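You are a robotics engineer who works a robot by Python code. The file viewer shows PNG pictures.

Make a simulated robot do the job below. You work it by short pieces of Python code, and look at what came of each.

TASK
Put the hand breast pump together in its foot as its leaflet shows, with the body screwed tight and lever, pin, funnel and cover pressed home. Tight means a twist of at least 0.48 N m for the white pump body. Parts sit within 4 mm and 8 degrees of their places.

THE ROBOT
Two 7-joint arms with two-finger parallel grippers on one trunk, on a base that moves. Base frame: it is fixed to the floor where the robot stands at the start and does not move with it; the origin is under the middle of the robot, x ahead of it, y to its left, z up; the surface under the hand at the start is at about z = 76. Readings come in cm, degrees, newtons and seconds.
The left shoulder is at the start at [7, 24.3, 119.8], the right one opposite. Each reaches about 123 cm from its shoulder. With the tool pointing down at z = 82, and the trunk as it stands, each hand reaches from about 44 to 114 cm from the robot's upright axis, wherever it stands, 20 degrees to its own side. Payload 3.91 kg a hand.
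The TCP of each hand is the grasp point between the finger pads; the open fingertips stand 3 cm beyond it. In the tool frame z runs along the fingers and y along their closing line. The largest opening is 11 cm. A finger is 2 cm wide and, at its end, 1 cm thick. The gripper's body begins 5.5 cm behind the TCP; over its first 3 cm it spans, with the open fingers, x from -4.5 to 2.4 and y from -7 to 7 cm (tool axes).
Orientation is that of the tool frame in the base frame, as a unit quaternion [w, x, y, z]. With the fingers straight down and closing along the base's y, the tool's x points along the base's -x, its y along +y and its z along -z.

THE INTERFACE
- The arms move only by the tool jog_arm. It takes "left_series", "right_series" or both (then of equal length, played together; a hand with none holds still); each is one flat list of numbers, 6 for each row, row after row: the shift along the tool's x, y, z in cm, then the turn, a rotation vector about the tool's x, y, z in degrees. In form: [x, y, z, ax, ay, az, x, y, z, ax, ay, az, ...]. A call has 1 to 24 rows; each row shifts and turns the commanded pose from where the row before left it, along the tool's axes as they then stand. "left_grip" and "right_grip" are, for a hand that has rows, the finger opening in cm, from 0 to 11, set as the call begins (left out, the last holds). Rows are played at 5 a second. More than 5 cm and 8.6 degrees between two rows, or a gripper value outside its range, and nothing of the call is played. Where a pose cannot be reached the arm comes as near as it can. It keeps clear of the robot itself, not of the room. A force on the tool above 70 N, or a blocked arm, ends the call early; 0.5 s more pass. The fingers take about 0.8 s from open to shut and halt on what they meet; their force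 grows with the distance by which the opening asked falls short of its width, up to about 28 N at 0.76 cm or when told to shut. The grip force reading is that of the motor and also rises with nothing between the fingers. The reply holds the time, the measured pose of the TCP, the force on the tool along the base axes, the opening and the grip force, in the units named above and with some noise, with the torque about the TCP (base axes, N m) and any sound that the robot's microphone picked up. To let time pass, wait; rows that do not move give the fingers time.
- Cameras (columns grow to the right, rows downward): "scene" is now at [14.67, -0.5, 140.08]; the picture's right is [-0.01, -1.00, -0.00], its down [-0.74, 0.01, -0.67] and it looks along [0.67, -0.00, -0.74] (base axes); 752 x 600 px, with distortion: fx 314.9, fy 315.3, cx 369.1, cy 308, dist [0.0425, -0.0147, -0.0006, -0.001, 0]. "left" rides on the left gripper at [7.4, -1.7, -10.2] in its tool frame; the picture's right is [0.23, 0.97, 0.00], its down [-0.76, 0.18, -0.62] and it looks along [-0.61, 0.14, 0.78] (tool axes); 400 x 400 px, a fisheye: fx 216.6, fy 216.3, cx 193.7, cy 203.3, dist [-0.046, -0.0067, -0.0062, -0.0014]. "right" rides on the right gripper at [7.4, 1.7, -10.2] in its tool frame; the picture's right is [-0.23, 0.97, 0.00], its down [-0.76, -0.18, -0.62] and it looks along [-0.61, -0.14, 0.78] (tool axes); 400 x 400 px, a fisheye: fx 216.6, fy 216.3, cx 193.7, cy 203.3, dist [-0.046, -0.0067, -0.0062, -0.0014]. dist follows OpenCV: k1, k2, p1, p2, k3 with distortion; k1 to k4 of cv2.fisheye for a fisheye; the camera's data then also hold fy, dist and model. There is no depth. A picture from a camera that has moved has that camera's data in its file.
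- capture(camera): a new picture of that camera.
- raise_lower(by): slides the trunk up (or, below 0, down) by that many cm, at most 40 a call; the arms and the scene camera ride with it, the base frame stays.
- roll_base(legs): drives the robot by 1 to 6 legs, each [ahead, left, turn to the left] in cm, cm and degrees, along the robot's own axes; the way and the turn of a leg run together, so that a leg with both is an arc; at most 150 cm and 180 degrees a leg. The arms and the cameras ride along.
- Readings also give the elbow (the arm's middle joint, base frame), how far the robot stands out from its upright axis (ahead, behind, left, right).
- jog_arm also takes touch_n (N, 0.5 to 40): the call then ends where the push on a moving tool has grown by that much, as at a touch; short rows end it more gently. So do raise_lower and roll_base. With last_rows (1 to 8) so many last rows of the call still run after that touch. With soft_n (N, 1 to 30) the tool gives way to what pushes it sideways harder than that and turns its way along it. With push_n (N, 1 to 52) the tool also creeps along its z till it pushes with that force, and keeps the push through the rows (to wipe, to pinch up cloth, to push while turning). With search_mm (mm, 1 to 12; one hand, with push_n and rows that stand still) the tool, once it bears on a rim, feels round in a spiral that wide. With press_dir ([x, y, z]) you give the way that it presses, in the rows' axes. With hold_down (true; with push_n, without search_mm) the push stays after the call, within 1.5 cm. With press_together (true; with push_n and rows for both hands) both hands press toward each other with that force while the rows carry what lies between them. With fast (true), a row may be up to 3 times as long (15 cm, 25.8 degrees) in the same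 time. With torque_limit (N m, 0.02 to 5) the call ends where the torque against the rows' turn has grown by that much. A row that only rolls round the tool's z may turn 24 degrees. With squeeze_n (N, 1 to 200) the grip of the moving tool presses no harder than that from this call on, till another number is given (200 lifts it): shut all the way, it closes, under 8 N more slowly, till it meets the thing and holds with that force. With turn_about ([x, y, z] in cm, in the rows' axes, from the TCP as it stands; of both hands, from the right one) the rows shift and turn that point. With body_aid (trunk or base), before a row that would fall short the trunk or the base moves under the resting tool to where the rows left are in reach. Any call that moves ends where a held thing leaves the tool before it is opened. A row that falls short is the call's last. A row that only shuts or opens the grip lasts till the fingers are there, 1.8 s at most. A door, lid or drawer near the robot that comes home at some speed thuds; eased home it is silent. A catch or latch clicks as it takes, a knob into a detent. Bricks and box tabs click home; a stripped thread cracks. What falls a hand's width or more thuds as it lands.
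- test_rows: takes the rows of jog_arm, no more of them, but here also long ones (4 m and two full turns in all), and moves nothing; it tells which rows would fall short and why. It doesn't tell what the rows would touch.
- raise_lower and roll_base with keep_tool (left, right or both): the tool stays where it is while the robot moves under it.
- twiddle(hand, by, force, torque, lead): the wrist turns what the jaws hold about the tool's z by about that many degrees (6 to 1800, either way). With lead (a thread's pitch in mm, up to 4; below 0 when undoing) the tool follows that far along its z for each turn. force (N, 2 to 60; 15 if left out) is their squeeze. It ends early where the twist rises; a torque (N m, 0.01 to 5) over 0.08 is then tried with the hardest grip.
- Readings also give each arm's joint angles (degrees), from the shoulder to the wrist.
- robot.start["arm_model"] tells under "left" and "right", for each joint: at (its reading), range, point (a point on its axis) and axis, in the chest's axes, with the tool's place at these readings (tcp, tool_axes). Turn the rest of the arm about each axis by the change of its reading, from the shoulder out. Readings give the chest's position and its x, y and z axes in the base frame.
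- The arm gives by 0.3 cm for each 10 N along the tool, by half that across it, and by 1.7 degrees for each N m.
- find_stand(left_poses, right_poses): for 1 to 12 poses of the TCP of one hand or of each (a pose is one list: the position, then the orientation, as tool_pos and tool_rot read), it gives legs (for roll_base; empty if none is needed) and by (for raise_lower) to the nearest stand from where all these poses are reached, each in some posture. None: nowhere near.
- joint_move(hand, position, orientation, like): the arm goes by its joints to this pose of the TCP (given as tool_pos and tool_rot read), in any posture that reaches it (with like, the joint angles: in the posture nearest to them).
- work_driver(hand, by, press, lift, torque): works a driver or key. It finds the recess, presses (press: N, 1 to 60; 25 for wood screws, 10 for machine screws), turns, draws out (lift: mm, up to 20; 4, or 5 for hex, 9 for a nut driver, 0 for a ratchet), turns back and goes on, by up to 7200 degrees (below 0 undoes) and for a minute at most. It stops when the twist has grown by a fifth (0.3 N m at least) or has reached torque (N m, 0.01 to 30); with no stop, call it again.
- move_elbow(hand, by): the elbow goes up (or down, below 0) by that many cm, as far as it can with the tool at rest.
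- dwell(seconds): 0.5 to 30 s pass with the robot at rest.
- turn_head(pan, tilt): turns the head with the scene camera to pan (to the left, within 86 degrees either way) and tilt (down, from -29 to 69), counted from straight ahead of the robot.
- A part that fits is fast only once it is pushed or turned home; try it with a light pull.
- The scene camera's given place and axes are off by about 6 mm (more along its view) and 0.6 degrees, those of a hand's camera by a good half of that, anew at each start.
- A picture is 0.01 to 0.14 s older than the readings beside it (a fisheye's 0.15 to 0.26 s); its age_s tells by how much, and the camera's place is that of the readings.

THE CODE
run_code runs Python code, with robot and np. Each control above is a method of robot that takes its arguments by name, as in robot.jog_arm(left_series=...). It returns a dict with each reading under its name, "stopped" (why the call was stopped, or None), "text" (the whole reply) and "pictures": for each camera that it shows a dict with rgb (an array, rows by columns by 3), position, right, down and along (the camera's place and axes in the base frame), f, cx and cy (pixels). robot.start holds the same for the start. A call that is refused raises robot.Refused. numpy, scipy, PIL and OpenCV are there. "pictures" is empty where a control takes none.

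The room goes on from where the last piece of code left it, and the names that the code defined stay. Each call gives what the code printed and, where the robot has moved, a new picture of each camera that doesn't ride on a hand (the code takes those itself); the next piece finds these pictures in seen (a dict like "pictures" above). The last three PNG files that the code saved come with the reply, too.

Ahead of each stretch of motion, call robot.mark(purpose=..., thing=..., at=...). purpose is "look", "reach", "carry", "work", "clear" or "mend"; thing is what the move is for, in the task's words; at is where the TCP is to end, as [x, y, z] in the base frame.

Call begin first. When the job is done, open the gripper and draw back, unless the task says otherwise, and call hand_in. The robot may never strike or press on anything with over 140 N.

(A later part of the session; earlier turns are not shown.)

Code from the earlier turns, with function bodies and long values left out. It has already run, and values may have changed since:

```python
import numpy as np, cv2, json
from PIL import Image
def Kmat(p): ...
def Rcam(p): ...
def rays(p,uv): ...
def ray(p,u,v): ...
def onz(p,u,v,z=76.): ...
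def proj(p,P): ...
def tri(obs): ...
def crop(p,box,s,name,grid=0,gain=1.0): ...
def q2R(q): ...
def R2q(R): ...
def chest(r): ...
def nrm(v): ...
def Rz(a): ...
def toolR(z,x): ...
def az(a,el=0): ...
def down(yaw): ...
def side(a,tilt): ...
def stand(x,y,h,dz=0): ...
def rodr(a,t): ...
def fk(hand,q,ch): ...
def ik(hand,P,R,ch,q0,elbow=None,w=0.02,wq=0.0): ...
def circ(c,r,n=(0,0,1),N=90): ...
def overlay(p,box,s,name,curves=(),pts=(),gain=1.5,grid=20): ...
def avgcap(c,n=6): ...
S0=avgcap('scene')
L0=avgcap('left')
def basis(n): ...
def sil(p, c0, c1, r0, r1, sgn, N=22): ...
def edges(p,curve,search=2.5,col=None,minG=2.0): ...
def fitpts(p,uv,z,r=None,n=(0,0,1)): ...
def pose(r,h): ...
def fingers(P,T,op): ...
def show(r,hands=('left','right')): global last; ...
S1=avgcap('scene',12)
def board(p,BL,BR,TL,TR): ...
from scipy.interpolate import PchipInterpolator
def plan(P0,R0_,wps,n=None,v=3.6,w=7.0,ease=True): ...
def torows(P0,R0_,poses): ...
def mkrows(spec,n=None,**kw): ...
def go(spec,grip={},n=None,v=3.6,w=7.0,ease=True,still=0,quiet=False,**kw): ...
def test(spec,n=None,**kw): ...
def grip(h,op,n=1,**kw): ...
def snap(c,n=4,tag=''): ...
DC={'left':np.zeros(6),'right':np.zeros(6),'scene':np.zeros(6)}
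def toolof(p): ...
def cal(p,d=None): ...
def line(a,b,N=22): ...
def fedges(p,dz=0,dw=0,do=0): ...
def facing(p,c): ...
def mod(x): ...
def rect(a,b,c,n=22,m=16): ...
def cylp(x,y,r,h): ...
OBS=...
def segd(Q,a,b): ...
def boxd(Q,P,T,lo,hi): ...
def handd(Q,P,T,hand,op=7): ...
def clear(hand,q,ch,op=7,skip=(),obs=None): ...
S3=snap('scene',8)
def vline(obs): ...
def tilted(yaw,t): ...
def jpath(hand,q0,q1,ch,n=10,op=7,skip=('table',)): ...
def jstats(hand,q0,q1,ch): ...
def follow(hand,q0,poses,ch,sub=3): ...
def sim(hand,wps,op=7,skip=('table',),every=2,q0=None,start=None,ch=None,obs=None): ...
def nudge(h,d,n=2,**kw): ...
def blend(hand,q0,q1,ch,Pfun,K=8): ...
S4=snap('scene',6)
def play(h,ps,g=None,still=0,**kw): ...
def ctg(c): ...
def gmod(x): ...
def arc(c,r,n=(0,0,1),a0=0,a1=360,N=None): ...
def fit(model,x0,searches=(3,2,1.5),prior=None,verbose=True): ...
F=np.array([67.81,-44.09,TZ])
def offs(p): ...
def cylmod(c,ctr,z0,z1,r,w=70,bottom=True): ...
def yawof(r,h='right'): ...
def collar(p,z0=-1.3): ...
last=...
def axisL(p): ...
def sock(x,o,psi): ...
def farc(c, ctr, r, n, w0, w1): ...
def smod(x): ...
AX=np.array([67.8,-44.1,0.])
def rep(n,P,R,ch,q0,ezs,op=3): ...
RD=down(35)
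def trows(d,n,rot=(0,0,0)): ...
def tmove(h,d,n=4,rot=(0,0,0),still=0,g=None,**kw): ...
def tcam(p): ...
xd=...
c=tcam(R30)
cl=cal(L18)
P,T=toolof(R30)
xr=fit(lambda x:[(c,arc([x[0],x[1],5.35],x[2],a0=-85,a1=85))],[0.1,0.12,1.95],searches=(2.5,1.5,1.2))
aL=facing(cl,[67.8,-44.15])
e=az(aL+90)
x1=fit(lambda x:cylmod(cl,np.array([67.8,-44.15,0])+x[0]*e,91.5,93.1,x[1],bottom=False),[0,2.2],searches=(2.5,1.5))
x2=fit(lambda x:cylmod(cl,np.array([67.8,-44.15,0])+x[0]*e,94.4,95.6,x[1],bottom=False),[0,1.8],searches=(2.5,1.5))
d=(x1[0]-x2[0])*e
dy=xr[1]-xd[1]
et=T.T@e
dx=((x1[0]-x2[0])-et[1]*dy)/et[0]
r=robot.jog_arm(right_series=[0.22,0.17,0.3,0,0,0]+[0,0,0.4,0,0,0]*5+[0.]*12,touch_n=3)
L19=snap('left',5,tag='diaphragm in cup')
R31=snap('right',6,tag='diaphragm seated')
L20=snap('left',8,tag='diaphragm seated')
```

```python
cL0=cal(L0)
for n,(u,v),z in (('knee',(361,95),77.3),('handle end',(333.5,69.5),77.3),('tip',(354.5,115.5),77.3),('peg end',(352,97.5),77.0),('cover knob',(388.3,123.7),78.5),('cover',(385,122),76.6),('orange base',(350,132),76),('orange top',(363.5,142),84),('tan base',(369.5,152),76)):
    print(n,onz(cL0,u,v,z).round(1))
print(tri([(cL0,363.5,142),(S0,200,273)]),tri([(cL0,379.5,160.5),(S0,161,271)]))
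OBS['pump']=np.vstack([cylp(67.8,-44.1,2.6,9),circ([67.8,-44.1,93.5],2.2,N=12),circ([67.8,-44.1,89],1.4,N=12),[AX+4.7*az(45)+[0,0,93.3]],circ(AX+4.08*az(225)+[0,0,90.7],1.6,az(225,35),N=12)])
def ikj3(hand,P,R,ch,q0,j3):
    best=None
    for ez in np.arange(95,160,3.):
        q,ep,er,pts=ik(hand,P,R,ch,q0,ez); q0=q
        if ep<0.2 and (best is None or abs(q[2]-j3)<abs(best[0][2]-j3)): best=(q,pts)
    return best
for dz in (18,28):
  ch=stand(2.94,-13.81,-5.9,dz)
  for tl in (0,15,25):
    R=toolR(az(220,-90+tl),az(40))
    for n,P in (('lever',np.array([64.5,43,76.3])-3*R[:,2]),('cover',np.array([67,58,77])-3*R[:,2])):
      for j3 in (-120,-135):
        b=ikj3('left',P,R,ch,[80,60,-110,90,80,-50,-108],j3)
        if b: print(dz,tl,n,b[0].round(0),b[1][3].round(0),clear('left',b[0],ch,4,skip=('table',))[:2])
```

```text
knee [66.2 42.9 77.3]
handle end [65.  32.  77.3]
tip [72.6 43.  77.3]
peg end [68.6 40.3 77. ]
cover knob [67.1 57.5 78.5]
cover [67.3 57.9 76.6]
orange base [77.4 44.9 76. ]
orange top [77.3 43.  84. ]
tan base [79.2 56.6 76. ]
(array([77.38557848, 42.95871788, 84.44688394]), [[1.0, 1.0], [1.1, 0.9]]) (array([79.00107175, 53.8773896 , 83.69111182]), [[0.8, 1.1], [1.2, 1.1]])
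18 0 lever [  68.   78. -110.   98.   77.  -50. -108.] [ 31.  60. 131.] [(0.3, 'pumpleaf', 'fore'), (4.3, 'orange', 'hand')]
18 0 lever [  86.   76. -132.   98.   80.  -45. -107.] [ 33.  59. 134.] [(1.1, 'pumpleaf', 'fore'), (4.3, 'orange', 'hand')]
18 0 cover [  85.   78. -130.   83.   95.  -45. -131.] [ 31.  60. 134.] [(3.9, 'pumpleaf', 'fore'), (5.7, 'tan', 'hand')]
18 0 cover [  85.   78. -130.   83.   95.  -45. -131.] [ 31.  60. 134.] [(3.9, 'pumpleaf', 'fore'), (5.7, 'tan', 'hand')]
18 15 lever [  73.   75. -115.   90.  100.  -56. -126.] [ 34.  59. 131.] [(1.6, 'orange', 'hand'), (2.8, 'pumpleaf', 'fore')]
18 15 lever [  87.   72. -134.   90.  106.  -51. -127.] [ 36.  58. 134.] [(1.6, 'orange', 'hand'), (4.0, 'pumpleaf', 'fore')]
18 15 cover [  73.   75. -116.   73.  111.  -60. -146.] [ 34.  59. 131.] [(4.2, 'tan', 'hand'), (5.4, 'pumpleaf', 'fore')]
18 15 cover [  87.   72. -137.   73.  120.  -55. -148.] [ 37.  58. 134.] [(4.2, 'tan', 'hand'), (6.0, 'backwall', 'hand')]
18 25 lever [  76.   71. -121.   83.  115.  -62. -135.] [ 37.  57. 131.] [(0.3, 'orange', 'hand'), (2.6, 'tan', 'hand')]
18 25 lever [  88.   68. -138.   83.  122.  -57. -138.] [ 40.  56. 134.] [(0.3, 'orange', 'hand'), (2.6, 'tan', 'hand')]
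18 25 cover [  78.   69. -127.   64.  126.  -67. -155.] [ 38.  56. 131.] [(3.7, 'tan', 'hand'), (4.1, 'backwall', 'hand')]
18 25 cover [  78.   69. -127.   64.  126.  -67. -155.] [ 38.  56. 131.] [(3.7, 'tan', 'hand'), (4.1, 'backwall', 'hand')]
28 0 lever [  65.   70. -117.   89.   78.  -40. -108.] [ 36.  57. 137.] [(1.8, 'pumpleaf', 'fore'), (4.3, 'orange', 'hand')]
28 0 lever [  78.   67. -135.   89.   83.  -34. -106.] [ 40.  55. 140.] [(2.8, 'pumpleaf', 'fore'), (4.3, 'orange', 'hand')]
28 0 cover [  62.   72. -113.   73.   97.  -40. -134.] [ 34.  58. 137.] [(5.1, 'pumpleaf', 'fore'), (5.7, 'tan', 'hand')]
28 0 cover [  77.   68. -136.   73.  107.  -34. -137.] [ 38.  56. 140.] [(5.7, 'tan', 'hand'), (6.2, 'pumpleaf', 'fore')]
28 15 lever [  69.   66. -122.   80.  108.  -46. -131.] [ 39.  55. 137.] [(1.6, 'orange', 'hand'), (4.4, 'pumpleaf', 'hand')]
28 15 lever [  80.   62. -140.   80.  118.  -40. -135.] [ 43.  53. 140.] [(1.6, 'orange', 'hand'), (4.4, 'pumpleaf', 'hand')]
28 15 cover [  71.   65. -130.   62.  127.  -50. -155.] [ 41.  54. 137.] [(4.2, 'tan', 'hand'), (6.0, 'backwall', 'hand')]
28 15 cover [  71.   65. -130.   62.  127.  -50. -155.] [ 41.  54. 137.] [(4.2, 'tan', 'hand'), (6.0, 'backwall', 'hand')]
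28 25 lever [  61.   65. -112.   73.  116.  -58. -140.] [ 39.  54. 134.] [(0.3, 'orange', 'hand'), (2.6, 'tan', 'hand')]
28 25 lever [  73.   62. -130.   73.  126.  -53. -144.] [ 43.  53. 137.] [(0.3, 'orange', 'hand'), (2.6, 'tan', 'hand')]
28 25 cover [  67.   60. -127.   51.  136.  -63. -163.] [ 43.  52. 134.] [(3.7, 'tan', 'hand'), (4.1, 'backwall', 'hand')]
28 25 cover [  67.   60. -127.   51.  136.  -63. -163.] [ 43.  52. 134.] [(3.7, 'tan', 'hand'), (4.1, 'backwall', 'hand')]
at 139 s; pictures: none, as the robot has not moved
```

```python
S5=snap('scene',6,tag='pump with diaphragm')
for p in (S0,S1): p['cam']='scene'; p.setdefault('tag','')
def smodel(x):
    o=[]
    for p,w in ((S0,100),(S1,100),(S3,90),(S4,90)):
        c=cal(p,x); a=facing(c,F); o.append((c,arc([67.8,-44.1,76.3],4.58,a0=a-w,a1=a+w)))
    for p in (S0,S3,S4): o.append((cal(p,x),arc([61.58,-61.92,78.1],2.18,a0=-130,a1=50)))
    for p in (S0,S1,S3): o.append((cal(p,x),arc([100.0,-36.2,77.35],1.9),[1,1,-2]))
    o.append((cal(S4,x),arc([67.87,-44.11,86.22],1.88),[1,1,-2]))
    return o
xS=fit(smodel,[0,0,0,-0.35,0.3,0],searches=(3,2,1.2),prior=lambda x:np.r_[x[:3]/[0.2,0.2,0.3],x[3:]/0.2])
DC['scene']=xS
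def board2(p,BL,BR,TL,TR,z=76.1):
    a=onz(p,*BL,z);b=onz(p,*BR,z); e=nrm(b-a); out=[a,b]
    for c_,uv in ((a,TL),(b,TR)):
        d=ray(p,*uv);o=p['position']; t=((c_-o)@e)/(d@e); out.append(o+t*d)
    return np.array(out).round(1)
print(board2(cal(S1),(176,376.5),(355,408),(166,244.5),(367.5,271)))
print('TR',tri([(cal(S1),367.5,271),(cal(S0),253,271),(cal(S3),97,344)]),'BR',tri([(cal(S1),355,408),(cal(S0),283,413),(cal(S4),69,583)]))
# arm thickness overlay
cS=cal(S5); cur=[]
for h in ('left','right'):
    P_,T_,pts,_=fk(h,last[h+'_joint angles'],chest(last)); e_=np.array(last[h+'_elbow']); w_=pose(last,h)[0]-19*pose(last,h)[1][:,2]
    cur+=[sil(cS,e_,w_,5.5,3.2,s,N=12) for s in (1,-1)]+[circ(w_,5,cS['position']-w_)]
_=overlay(cS,(0,80,752,440),2,'a.png',cur,gain=1.3,grid=50)
```

```text
fit [-0.25  0.2  -0.6  -0.68 -0.03 -0.6 ] rms 0.25 n [40, 40, 36, 36, 24, 22, 23, 72, 72, 72, 72]
[[ 33.5  59.3  76.1]
 [ 41.9  17.7  76.1]
 [ 48.7  62.3 102. ]
 [ 56.1  20.5 102.6]]
TR (array([ 57.77207446,  21.12691025, 101.13825127]), [[0.4, 0.3], [-1.1, -0.1], [0.7, -0.2]]) BR (array([41.62429572, 17.49462468, 76.5149249 ]), [[0.1, 0.6], [-0.3, -1.2], [0.3, 0.8]])
at 139 s; pictures: a.png
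```

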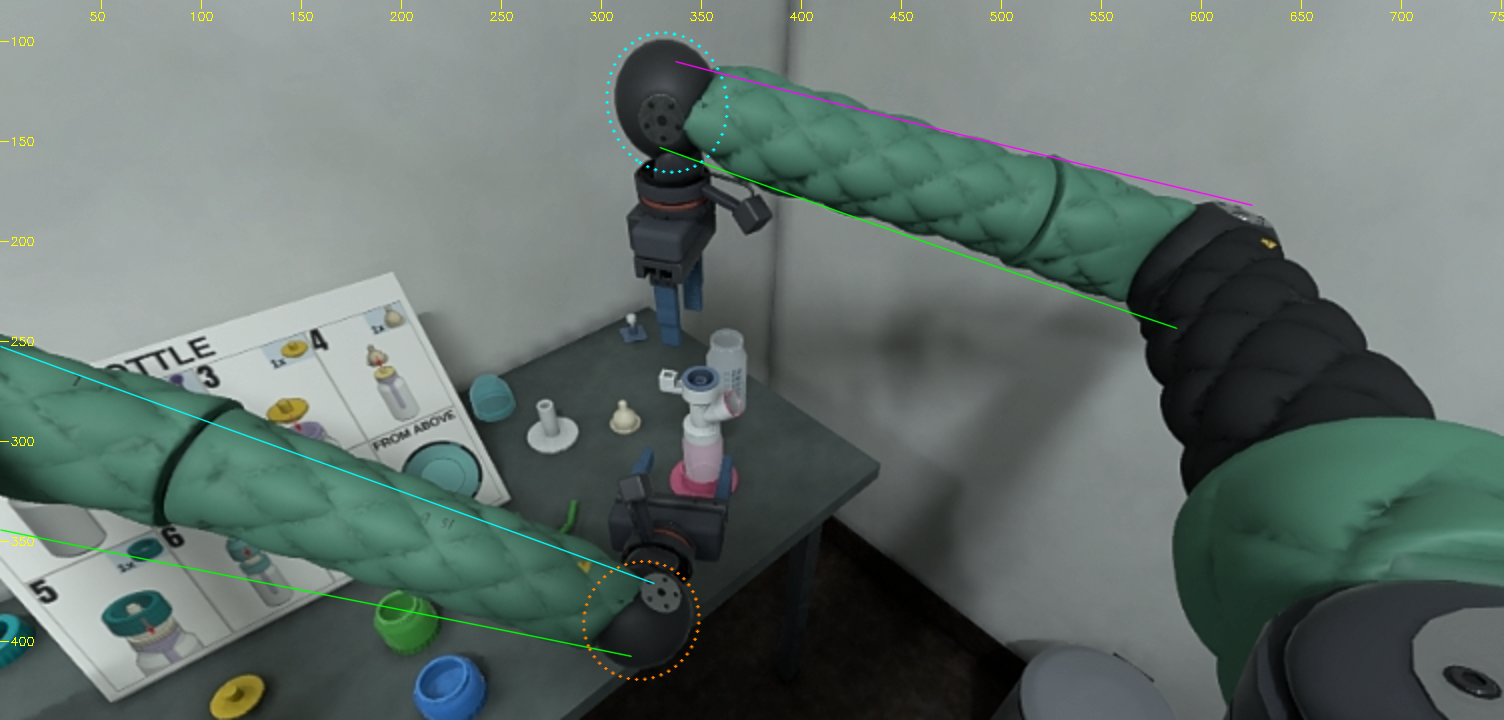

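```python
OBS['pumpleaf']=np.vstack([rect([33.7,59.5,76],[41.8,17.6,76],[49.3,62.5,102],44,20),rect([33.7,59.5,76.3],[41.8,17.6,76.3],[52.5,63,76.3])])
OBS['orange']=cylp(77.4,44,2.7,8.5); OBS['tan']=cylp(79.1,55,2.6,8)
def clear(hand,q,ch,op=7,skip=(),obs=None):
    P,T,pts,_=fk(hand,q,ch); out={}
    for k,Q in (obs or OBS).items():
        if k in skip: continue
        d1=segd(Q,pts[1],pts[3])[0]-7.5; d2,t=segd(Q,pts[3],pts[5]); d2=d2-(4.4+np.clip(0.25-t,0,1)*6)
        ds=[d1.min(),d2.min(),handd(Q,P,T,hand,op).min()]; i=int(np.argmin(ds)); out[k]=(round(float(ds[i]),1),['upper','fore','hand'][i])
    return sorted([(v[0],k,v[1]) for k,v in out.items()])[:3]
for s_ in [(2.94,-13.81,-5.9,29),(2.94,-13.81,-5.9,18),(9,-6,-5.9,29),(6,-13.8,-18,25)]:
  ch=stand(*s_)
  for tl in (0,15):
    R=toolR(az(264,-90+tl),az(84))
    for j3 in (-115,-132):
        b=ikj3('left',np.array([65.8,39.6,76.3])-3*R[:,2],R,ch,[80,60,-110,90,80,-50,-70],j3)
        if b: print(s_,tl,b[0].round(0),b[1][3].round(0),clear('left',b[0],ch,4,skip=('table',))[:2])
```

```text
(2.94, -13.81, -5.9, 29) 0 [  65.   67. -117.   89.   77.  -40.  -60.] [ 38.  55. 137.] [(2.6, 'orange', 'hand'), (3.7, 'pumpleaf', 'fore')]
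(2.94, -13.81, -5.9, 29) 0 [  77.   64. -134.   89.   81.  -34.  -58.] [ 42.  54. 140.] [(2.6, 'orange', 'hand'), (4.6, 'pumpleaf', 'fore')]
(2.94, -13.81, -5.9, 29) 15 [  64.   68. -117.   83.  108.  -35.  -89.] [ 37.  56. 137.] [(1.5, 'orange', 'hand'), (4.4, 'pumpleaf', 'fore')]
(2.94, -13.81, -5.9, 29) 15 [  76.   64. -136.   83.  119.  -29.  -94.] [ 41.  54. 140.] [(1.5, 'orange', 'hand'), (5.1, 'pumpleaf', 'hand')]
(2.94, -13.81, -5.9, 18) 0 [  72.   75. -114.   99.   76.  -50.  -60.] [ 33.  59. 131.] [(2.1, 'pumpleaf', 'fore'), (2.6, 'orange', 'hand')]
(2.94, -13.81, -5.9, 18) 0 [  86.   73. -132.   99.   79.  -45.  -59.] [ 36.  58. 134.] [(2.6, 'orange', 'hand'), (3.0, 'pumpleaf', 'fore')]
(2.94, -13.81, -5.9, 18) 15 [  70.   77. -113.   94.  100.  -45.  -82.] [ 32.  59. 131.] [(1.5, 'orange', 'hand'), (2.5, 'pumpleaf', 'fore')]
(2.94, -13.81, -5.9, 18) 15 [  86.   74. -133.   94.  106.  -40.  -84.] [ 35.  58. 134.] [(1.5, 'orange', 'hand'), (3.5, 'pumpleaf', 'fore')]
(9, -6, -5.9, 29) 0 [  66.   67. -121.  100.   64.  -41.  -42.] [ 44.  63. 137.] [(2.6, 'orange', 'hand'), (5.1, 'pumpleaf', 'fore')]
(9, -6, -5.9, 29) 0 [  77.   63. -137.  100.   65.  -35.  -38.] [ 49.  61. 140.] [(2.6, 'orange', 'hand'), (5.1, 'pumpleaf', 'hand')]
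(9, -6, -5.9, 29) 15 [  63.   69. -118.   95.   91.  -32.  -70.] [ 42.  64. 137.] [(1.5, 'orange', 'hand'), (5.1, 'pumpleaf', 'hand')]
(9, -6, -5.9, 29) 15 [  76.   66. -136.   95.   97.  -25.  -71.] [ 46.  63. 140.] [(1.5, 'orange', 'hand'), (5.1, 'pumpleaf', 'hand')]
(6, -13.8, -18, 25) 0 [  72.   84. -129.   99.   73.  -35.  -53.] [ 43.  56. 140.] [(2.6, 'orange', 'hand'), (4.8, 'pumpleaf', 'fore')]
(6, -13.8, -18, 25) 0 [  72.   84. -129.   99.   73.  -35.  -53.] [ 43.  56. 140.] [(2.6, 'orange', 'hand'), (4.8, 'pumpleaf', 'fore')]
(6, -13.8, -18, 25) 15 [  60.   86. -117.   94.  108.  -30.  -88.] [ 42.  56. 140.] [(1.5, 'orange', 'hand'), (5.1, 'pumpleaf', 'hand')]
(6, -13.8, -18, 25) 15 [  85.   84. -145.   94.  113.  -27.  -91.] [ 44.  55. 141.] [(1.5, 'orange', 'hand'), (5.1, 'pumpleaf', 'hand')]
at 139 s; pictures: none, as the robot has not moved
```

```python
ch2=stand(2.94,-13.81,-5.9,27)
Pl,Tl=pose(last,'left'); P1=Pl+[0,0,27]
RLV=toolR([0,0,-1],az(84))
qg,_=ikj3('left',[66.5,39.6,100],RLV,ch2,[80,60,-110,90,80,-50,-70],-125); print(qg.round(0))
pf=PchipInterpolator([0,0.35,0.75,1],[P1,[62,-8,116],[67,27,111],[66.5,39.6,100]])
wl=blend('left',last['left_joint angles'],qg,ch2,pf)
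qe=sim('left',wl+[([65.8,39.6,79.3],RLV)],op=5,start=(P1,Tl),ch=ch2,every=3)
print(len(plan(P1,Tl,wl,v=4.4,w=7.6)))
```

```text
[  98.   80. -131.  107.   81.  -58.  -61.]
   0 [ 59. -36. 116.] [  89.   12. -126.  125.  -17.  -85.  -62.] err 0.0 el [ 66.  12. 143.] [(21.5, 'backwall', 'upper'), (21.7, 'pump', 'hand')]
   3 [ 60. -26. 116.] [  90.   21. -125.  132.   -4.  -92.  -64.] err 0.0 el [ 65.  20. 144.] [(20.8, 'backwall', 'upper'), (24.3, 'pump', 'hand')]
   6 [ 61. -15. 116.] [  91.   31. -123.  137.    9.  -95.  -63.] err 0.0 el [ 63.  29. 145.] [(21.4, 'backwall', 'upper'), (29.8, 'ventleaf', 'hand')]
   9 [ 62.  -5. 116.] [  92.   42. -122.  139.   21.  -94.  -62.] err 0.0 el [ 58.  39. 146.] [(24.0, 'pumpleaf', 'hand'), (24.2, 'backwall', 'upper')]
   12 [ 64.   5. 115.] [  94.   54. -121.  138.   31.  -89.  -63.] err 0.0 el [ 51.  48. 147.] [(16.6, 'pumpleaf', 'hand'), (24.9, 'ventleaf', 'hand')]
   15 [ 66.  15. 114.] [  96.   65. -120.  134.   41.  -84.  -65.] err 0.0 el [ 42.  54. 147.] [(11.3, 'pumpleaf', 'hand'), (21.0, 'ventleaf', 'hand')]
   18 [ 67.  26. 112.] [  96.   74. -119.  126.   54.  -78.  -66.] err 0.0 el [ 35.  58. 147.] [(10.3, 'pumpleaf', 'hand'), (17.6, 'ventleaf', 'hand')]
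   21 [ 67.  33. 107.] [  94.   79. -119.  118.   66.  -72.  -65.] err 0.0 el [ 31.  60. 146.] [(8.7, 'pumpleaf', 'hand'), (17.5, 'backwall', 'hand')]
   24 [ 67.  39. 101.] [  90.   81. -120.  108.   78.  -62.  -62.] err 0.0 el [ 29.  61. 145.] [(6.3, 'pumpleaf', 'hand'), (14.6, 'orange', 'hand')]
   27 [66. 40. 92.] [  83.   77. -123.  102.   78.  -52.  -60.] err 0.0 el [ 33.  59. 143.] [(4.2, 'pumpleaf', 'hand'), (7.3, 'orange', 'hand')]
   30 [66. 40. 81.] [  74.   68. -126.   93.   78.  -41.  -59.] err 0.0 el [ 38.  56. 138.] [(3.2, 'orange', 'hand'), (4.7, 'pumpleaf', 'fore')]
   31 [66. 40. 79.] [  73.   67. -126.   91.   78.  -39.  -58.] err 0.0 el [ 39.  55. 138.] [(2.6, 'orange', 'hand'), (4.0, 'pumpleaf', 'fore')]
22
at 139 s; pictures: none, as the robot has not moved
```

```python
robot.mark(purpose='reach',thing='lever',at=[65.8,39.0,79.3])
r=robot.raise_lower(by=27,keep_tool='right'); show(r); print(r['chest position'])
Pl,Tl=pose(last,'left')
pf=PchipInterpolator([0,0.35,0.75,1],[Pl,[66,-8,115.5],[70,26,111],[67.5,38.5,101]])
wl=blend('left',last['left_joint angles'],qg,chest(last),pf); wl[-1]=(wl[-1][0],RLV)
ps=plan(Pl,Tl,wl,n=22,v=4.4,w=7.6)
t_=robot.test_rows(left_series=torows(Pl,Tl,ps))['text']; print(t_)
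if t_.startswith('every row'):
    play('left',ps,4.6,still=2)
    robot.dwell(seconds=0.5)
    print(clear('left',last['left_joint angles'],chest(last),4.6))
    L21=snap('left',6,tag='over lever high')
    _=crop(L21,(40,0,360,260),5,'a.png',20,1.5)
```

```text
t 143.1 stopped: None
left [59.34, -37.52, 115.61] [0.216, 0.706, -0.242, 0.63] F [-0.3, 0.2, 0.0] M [0.0, -0.01, -0.02] op 8.03 gf 0.0 q [88.5, 11.0, -125.8, 124.9, -19.4, -85.9, -62.5] el [66.22, 11.86, 142.98]
right [69.08, -43.14, 103.31] [-0.002, -0.372, 0.928, 0.0] F [-0.1, -0.4, 0.1] M [-0.01, -0.01, -0.03] op 6.04 gf 0.1 q [58.6, 49.8, -76.7, 110.8, 67.2, -86.6, 9.9] el [35.69, -80.48, 127.47]
[4.17, -14.22, 146.35]
every row is in reach
t 148.6 stopped: None
left [67.61, 38.56, 100.7] [0.003, 0.744, 0.668, 0.0] F [0.7, -1.0, 1.1] M [0.01, 0.01, -0.02] op 4.65 gf 0.0 q [85.3, 81.2, -115.6, 108.2, 78.6, -61.1, -60.0] el [28.58, 61.11, 144.38]
  > left_mean force: [-0.03, 0.05, -0.48]
  > right_mean force: [0.18, -0.01, 0.25]
  > left joints allow a turn about the tool's z of: [110.0, -230.0]
[(6.5, 'pumpleaf', 'hand'), (14.7, 'orange', 'hand'), (15.2, 'backwall', 'hand')]
at 149 s; pictures: scene, a.png
```

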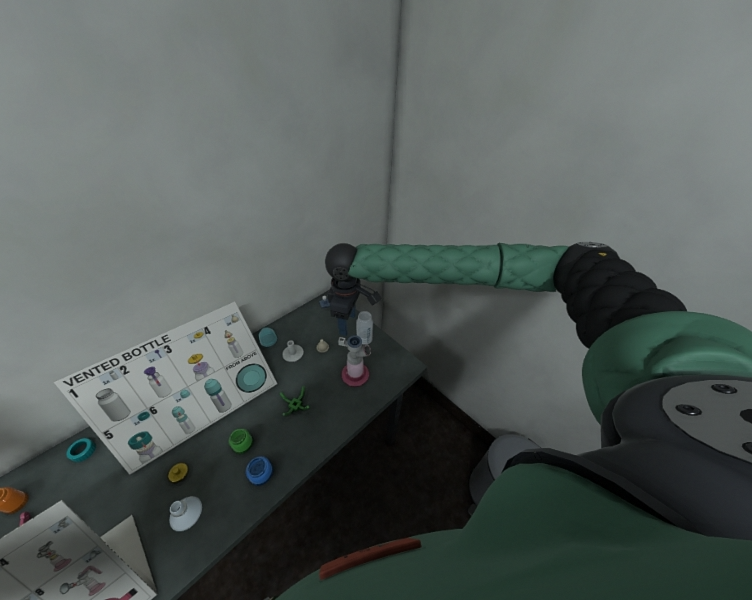

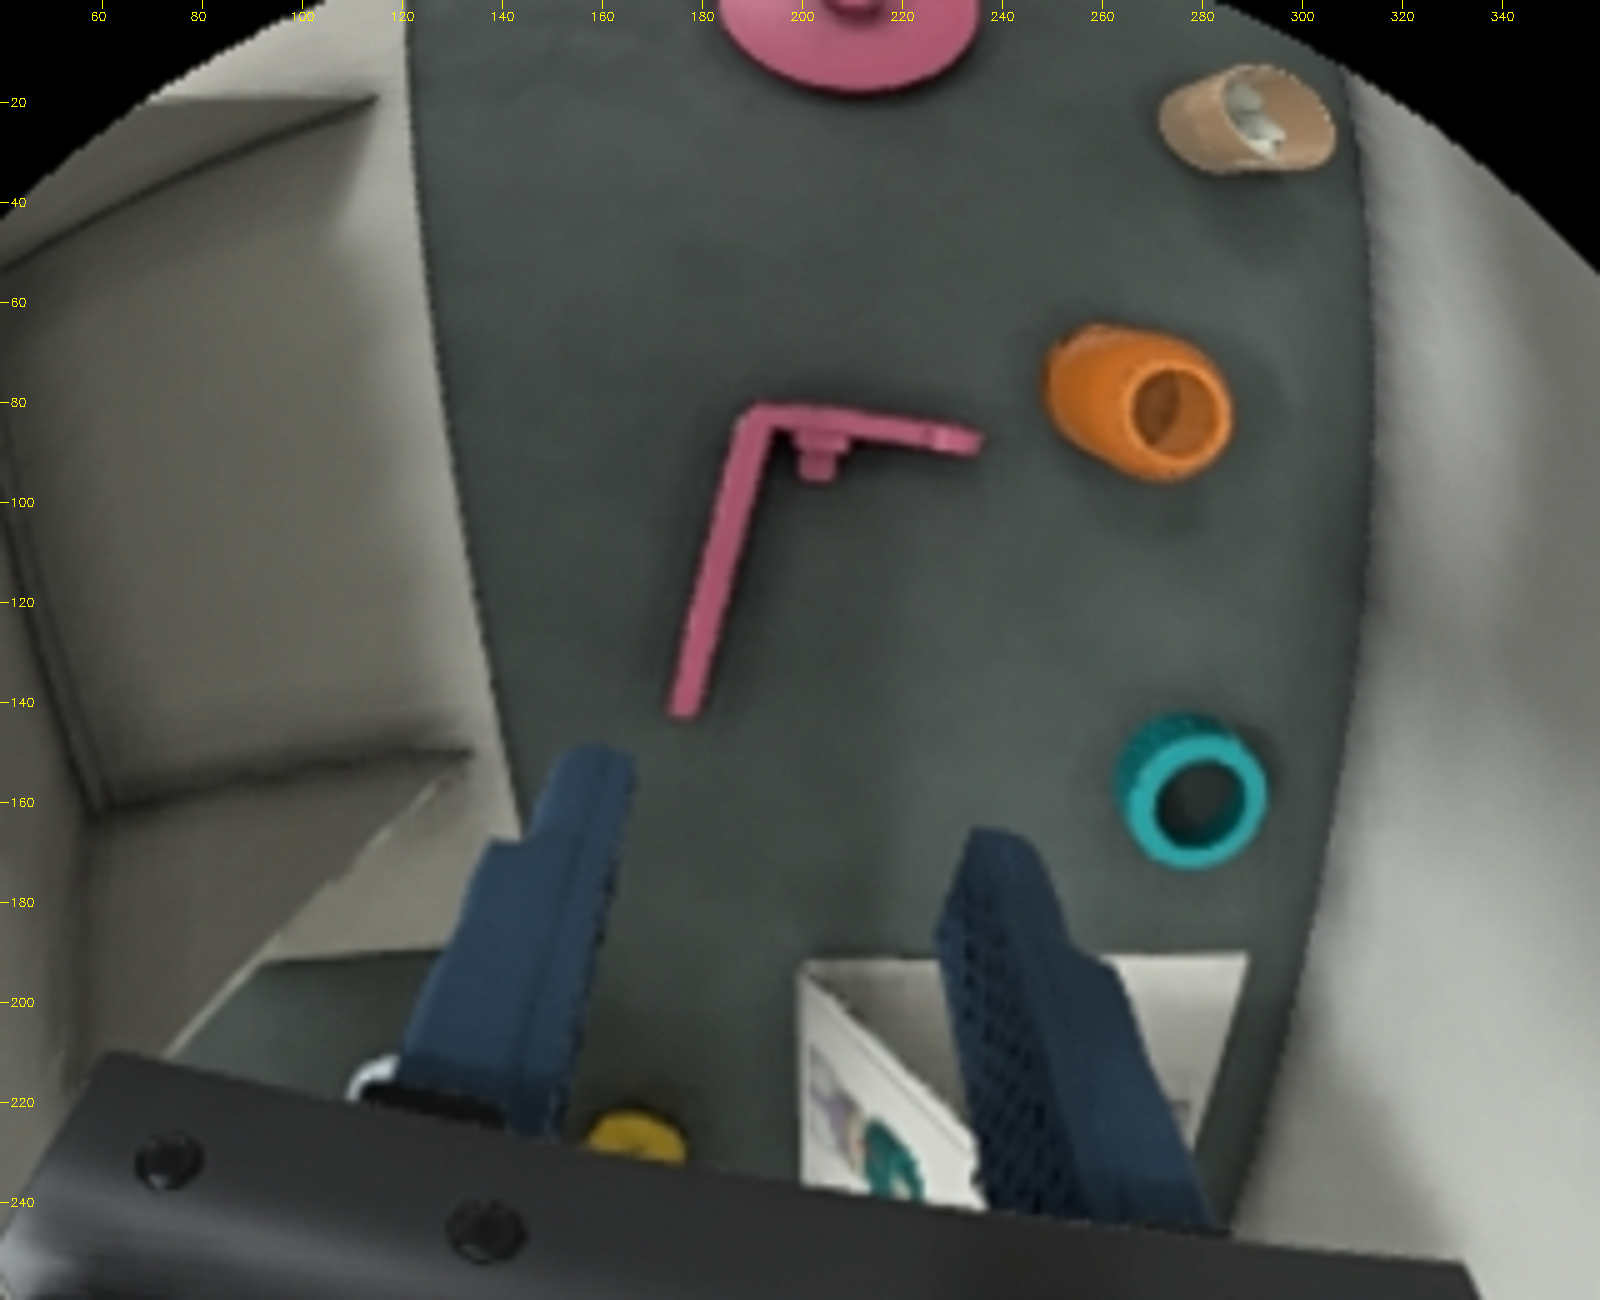

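```python
def ortho(p,O,e1,e2,w,h,ppc=60,gain=1.5,name=None,tick=1.0,marks=()):
    # plane O + a*e1 + b*e2, a to the right in [w0,w1], b upward in [h0,h1]
    a=np.arange(w[0],w[1],1/ppc); b=np.arange(h[1],h[0],-1/ppc); A,Bv=np.meshgrid(a,b)
    Pw=np.array(O,float)+A[...,None]*np.array(e1,float)+Bv[...,None]*np.array(e2,float)
    uv=proj(p,Pw.reshape(-1,3)).reshape(*A.shape,2).astype(np.float32)
    im=cv2.remap(np.clip(p['rgb'].astype(np.float32)*gain,0,255),uv[...,0],uv[...,1],cv2.INTER_CUBIC); im=np.clip(im,0,255).astype(np.uint8)
    for t in np.arange(np.ceil(w[0]/tick)*tick,w[1],tick):
        X=int(round((t-w[0])*ppc)); cv2.putText(im,'%g'%round(t,2),(X-8,14),0,0.4,(255,255,0),1)
        for s in np.arange(np.ceil(h[0]/tick)*tick,h[1],tick): cv2.drawMarker(im,(X,int(round((h[1]-s)*ppc))),(0,255,255),cv2.MARKER_CROSS,5,1)
    for s in np.arange(np.ceil(h[0]/tick)*tick,h[1],tick): cv2.putText(im,'%g'%round(s,2),(2,int((h[1]-s)*ppc)+4),0,0.4,(255,255,0),1)
    for m in marks: cv2.polylines(im,[np.round(np.array([[(x_-w[0])*ppc,(h[1]-y_)*ppc] for x_,y_ in m])*8).astype(np.int32)],True,(0,255,0),1,cv2.LINE_AA,3)
    if name: Image.fromarray(im).save(name)
    return im
c21=cal(L21)
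ortho(c21,[0,0,77.3],[1,0,0],[0,1,0],(61,77),(30,46),70,name='a.png')
print('base plate edge',onz(c21,122,60,76.2).round(1),onz(c21,138,140,76.2).round(1),'leaf top',[tri([(c21,134,150),(cal(S1),330,267)])[0].round(1)])
print('cover',onz(c21,209.5,18,76.3).round(1),onz(c21,184,2,76.3).round(1),onz(c21,235,2,76.3).round(1))
print('knee',tri([(c21,190.5,80.7),(cL0,361.8,94.5)]),'end',tri([(c21,176,142.5),(cL0,333.7,69.3)]))
```

```text
base plate edge [55.2 45.7 76.2] [58.6 31.3 76.2] leaf top [array([63.3, 35.4, 92.8])]
cover [68.  54.1 76.3] [63.7 56.9 76.3] [71.4 58.5 76.3]
knee (array([66.26830874, 42.61775123, 77.89302302]), [[-1.7, 0.2], [-0.1, 0.8]]) end (array([65.1905078 , 31.88405754, 77.53234617]), [[-1.0, 0.1], [-0.1, 0.6]])
at 149 s; pictures: a.png
```

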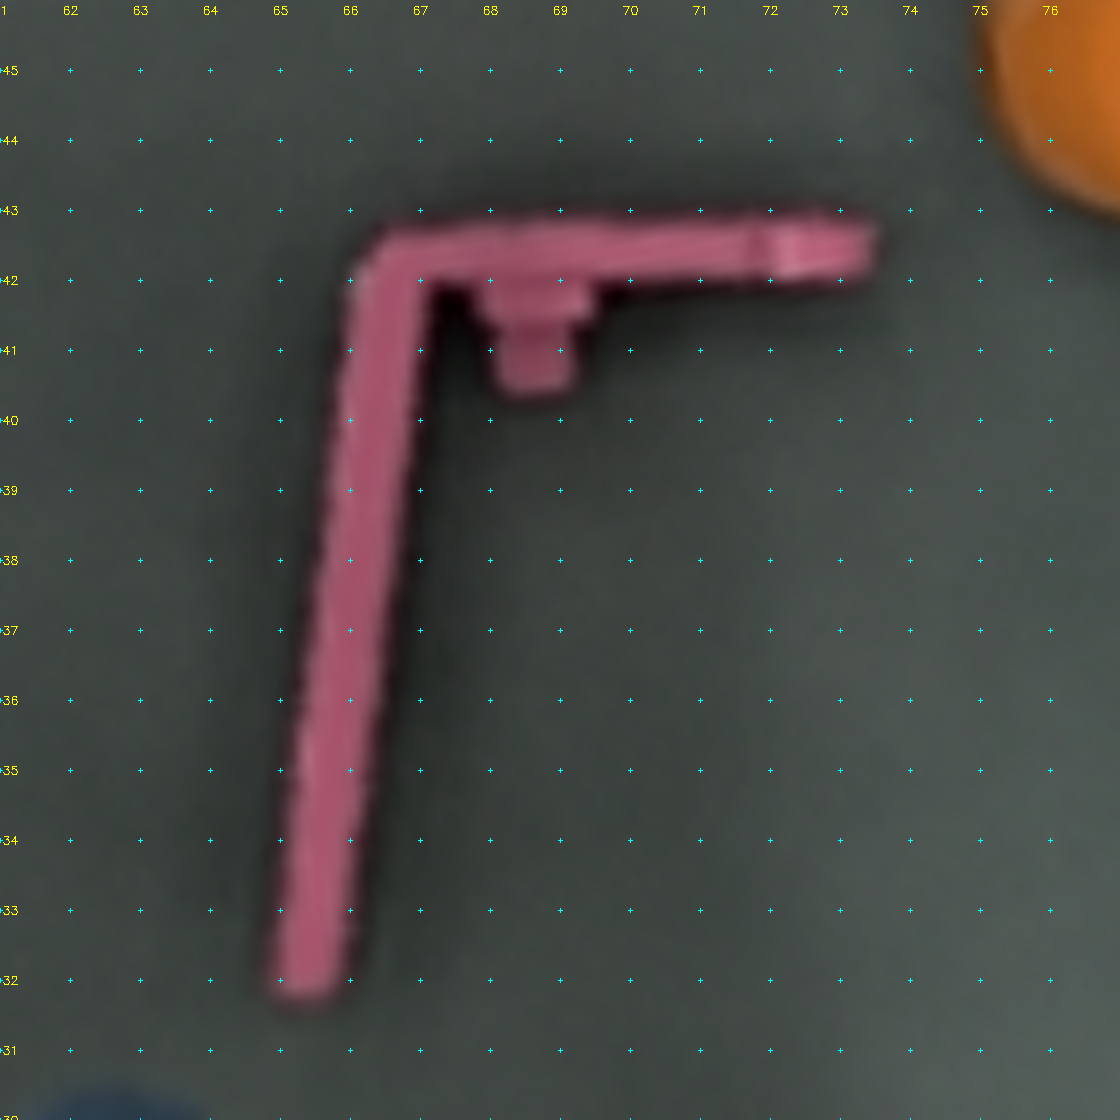

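```python
RLV=toolR([0,0,-1],az(83.5)); GL=np.array([65.93,36.8,76.0])
wp=[([66.6,37.3,92],RLV),(GL+[0,0,8.0],RLV)]
_=sim('left',wp+[(GL+[0,0,3.25],RLV)],op=3.5,every=2)
go({'left':wp},grip={'left':3.6},v=3,still=5)
print(clear('left',last['left_joint angles'],chest(last),3.6,('table',)))
L22=snap('left',8,tag='over lever'); c22=cal(L22); print(offs(L22).round(2))
a=ortho(c22,[0,0,77.4],[1,0,0],[0,1,0],(62,76),(30,45),70)
b=crop(L22,(150,40,270,250),5,None,10,1.5)
Image.fromarray(np.hstack([a,b])).save('a.png')
```

```text
0 [67. 38. 99.] [  84.   79. -116.  107.   79.  -60.  -60.] err 0.0 el [ 31.  61. 144.] [(6.0, 'pumpleaf', 'hand'), (13.2, 'orange', 'hand')]
   2 [67. 37. 93.] [  80.   76. -118.  104.   76.  -54.  -57.] err 0.0 el [ 34.  60. 142.] [(4.2, 'pumpleaf', 'hand'), (8.8, 'orange', 'hand')]
   4 [66. 37. 87.] [  75.   72. -120.  100.   74.  -48.  -55.] err 0.0 el [ 36.  58. 140.] [(4.1, 'pumpleaf', 'hand'), (7.6, 'orange', 'hand')]
   6 [66. 37. 81.] [  71.   67. -121.   94.   74.  -43.  -54.] err 0.0 el [ 39.  56. 137.] [(4.2, 'pumpleaf', 'fore'), (4.7, 'orange', 'hand')]
   7 [66. 37. 79.] [  70.   66. -121.   93.   74.  -41.  -54.] err 0.0 el [ 40.  56. 136.] [(3.6, 'pumpleaf', 'fore'), (4.4, 'orange', 'hand')]
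t 151.8 stopped: None
left [65.73, 36.73, 84.01] [0.002, 0.744, 0.668, -0.001] F [-0.4, 0.7, -0.6] M [0.02, 0.0, -0.03] op 3.64 gf 0.2 q [73.0, 71.0, -120.2, 98.8, 73.0, -45.2, -53.8] el [36.61, 57.52, 139.24]
  > left_mean force: [0.15, -0.03, 0.09]
  > right_mean force: [0.16, 0.12, -0.15]
  > left joints allow a turn about the tool's z of: [120.0, -230.0]
[(4.8, 'pumpleaf', 'hand'), (7.1, 'orange', 'hand'), (12.4, 'ventleaf', 'hand')]
[-0.16 -0.16  0.12]
at 152 s; pictures: scene, a.png
```

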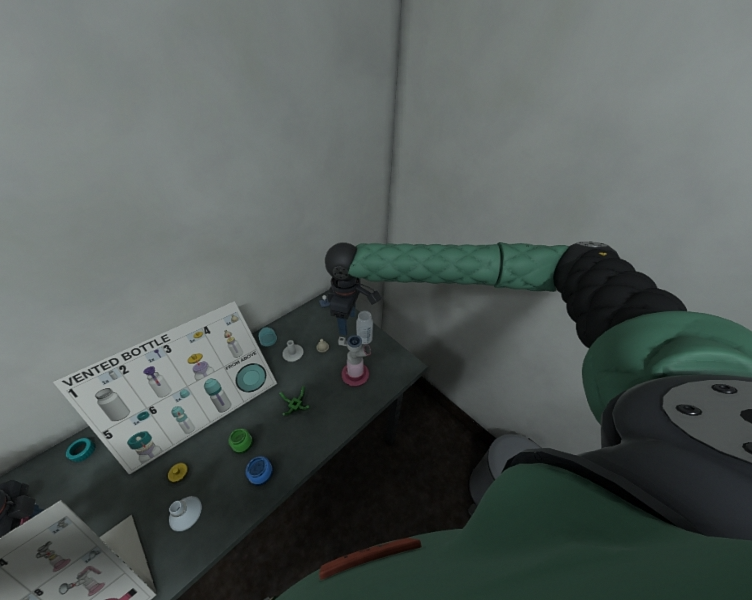

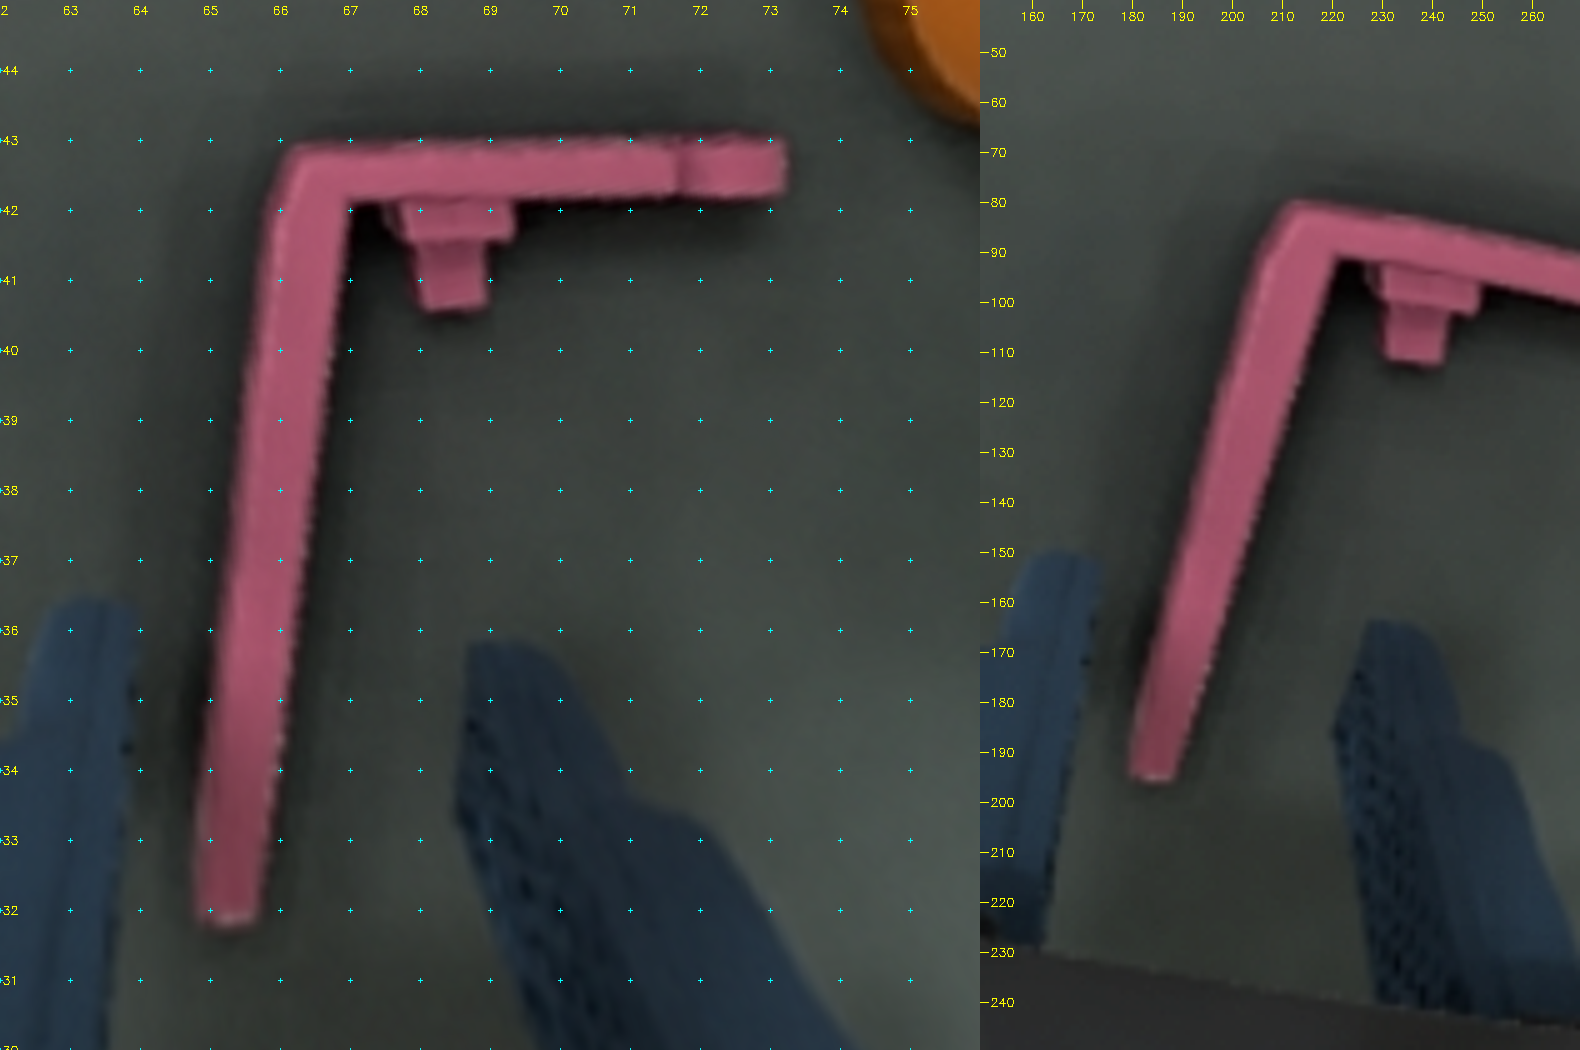

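```python
tmove('left',[0,-0.14,4.62],5,still=1,touch_n=4)
print(clear('left',last['left_joint angles'],chest(last),3.6,('table',)))
grip('left',0,n=2,squeeze_n=200)
L23=snap('left',8,tag='lever gripped'); c=tcam(L23); print(toolof(L23)[0].round(2))
_=ortho(c,[0,0,1.75],[0,1,0],[1,0,0],(-3,9),(-6,8),75,name='a.png')
```

```text
t 154.1 stopped: None
left [65.66, 36.76, 79.29] [0.002, 0.744, 0.668, -0.001] F [0.4, -0.3, 0.0] M [0.0, 0.0, -0.01] op 3.64 gf 0.1 q [69.8, 67.5, -121.5, 94.2, 73.0, -40.7, -53.2] el [38.5, 55.75, 137.24]
  > left joints allow a turn about the tool's z of: [120.0, -230.0]
[(3.1, 'pumpleaf', 'fore'), (4.7, 'orange', 'hand'), (11.5, 'ventleaf', 'hand')]
t 155.1 stopped: None
left [65.64, 36.81, 79.3] [0.002, 0.744, 0.669, 0.0] F [-0.1, -0.6, 0.2] M [0.0, -0.02, -0.03] op 0.86 gf 27.8 q [69.8, 67.5, -121.5, 94.2, 73.1, -40.7, -53.4] el [38.5, 55.75, 137.24]
  > left_mean force: [0.08, -0.03, 0.24]
  > right_mean force: [0.21, 0.14, 0.04]
  > left joints allow a turn about the tool's z of: [120.0, -230.0]
[65.59 36.91 79.09]
at 155 s; pictures: scene, a.png
```

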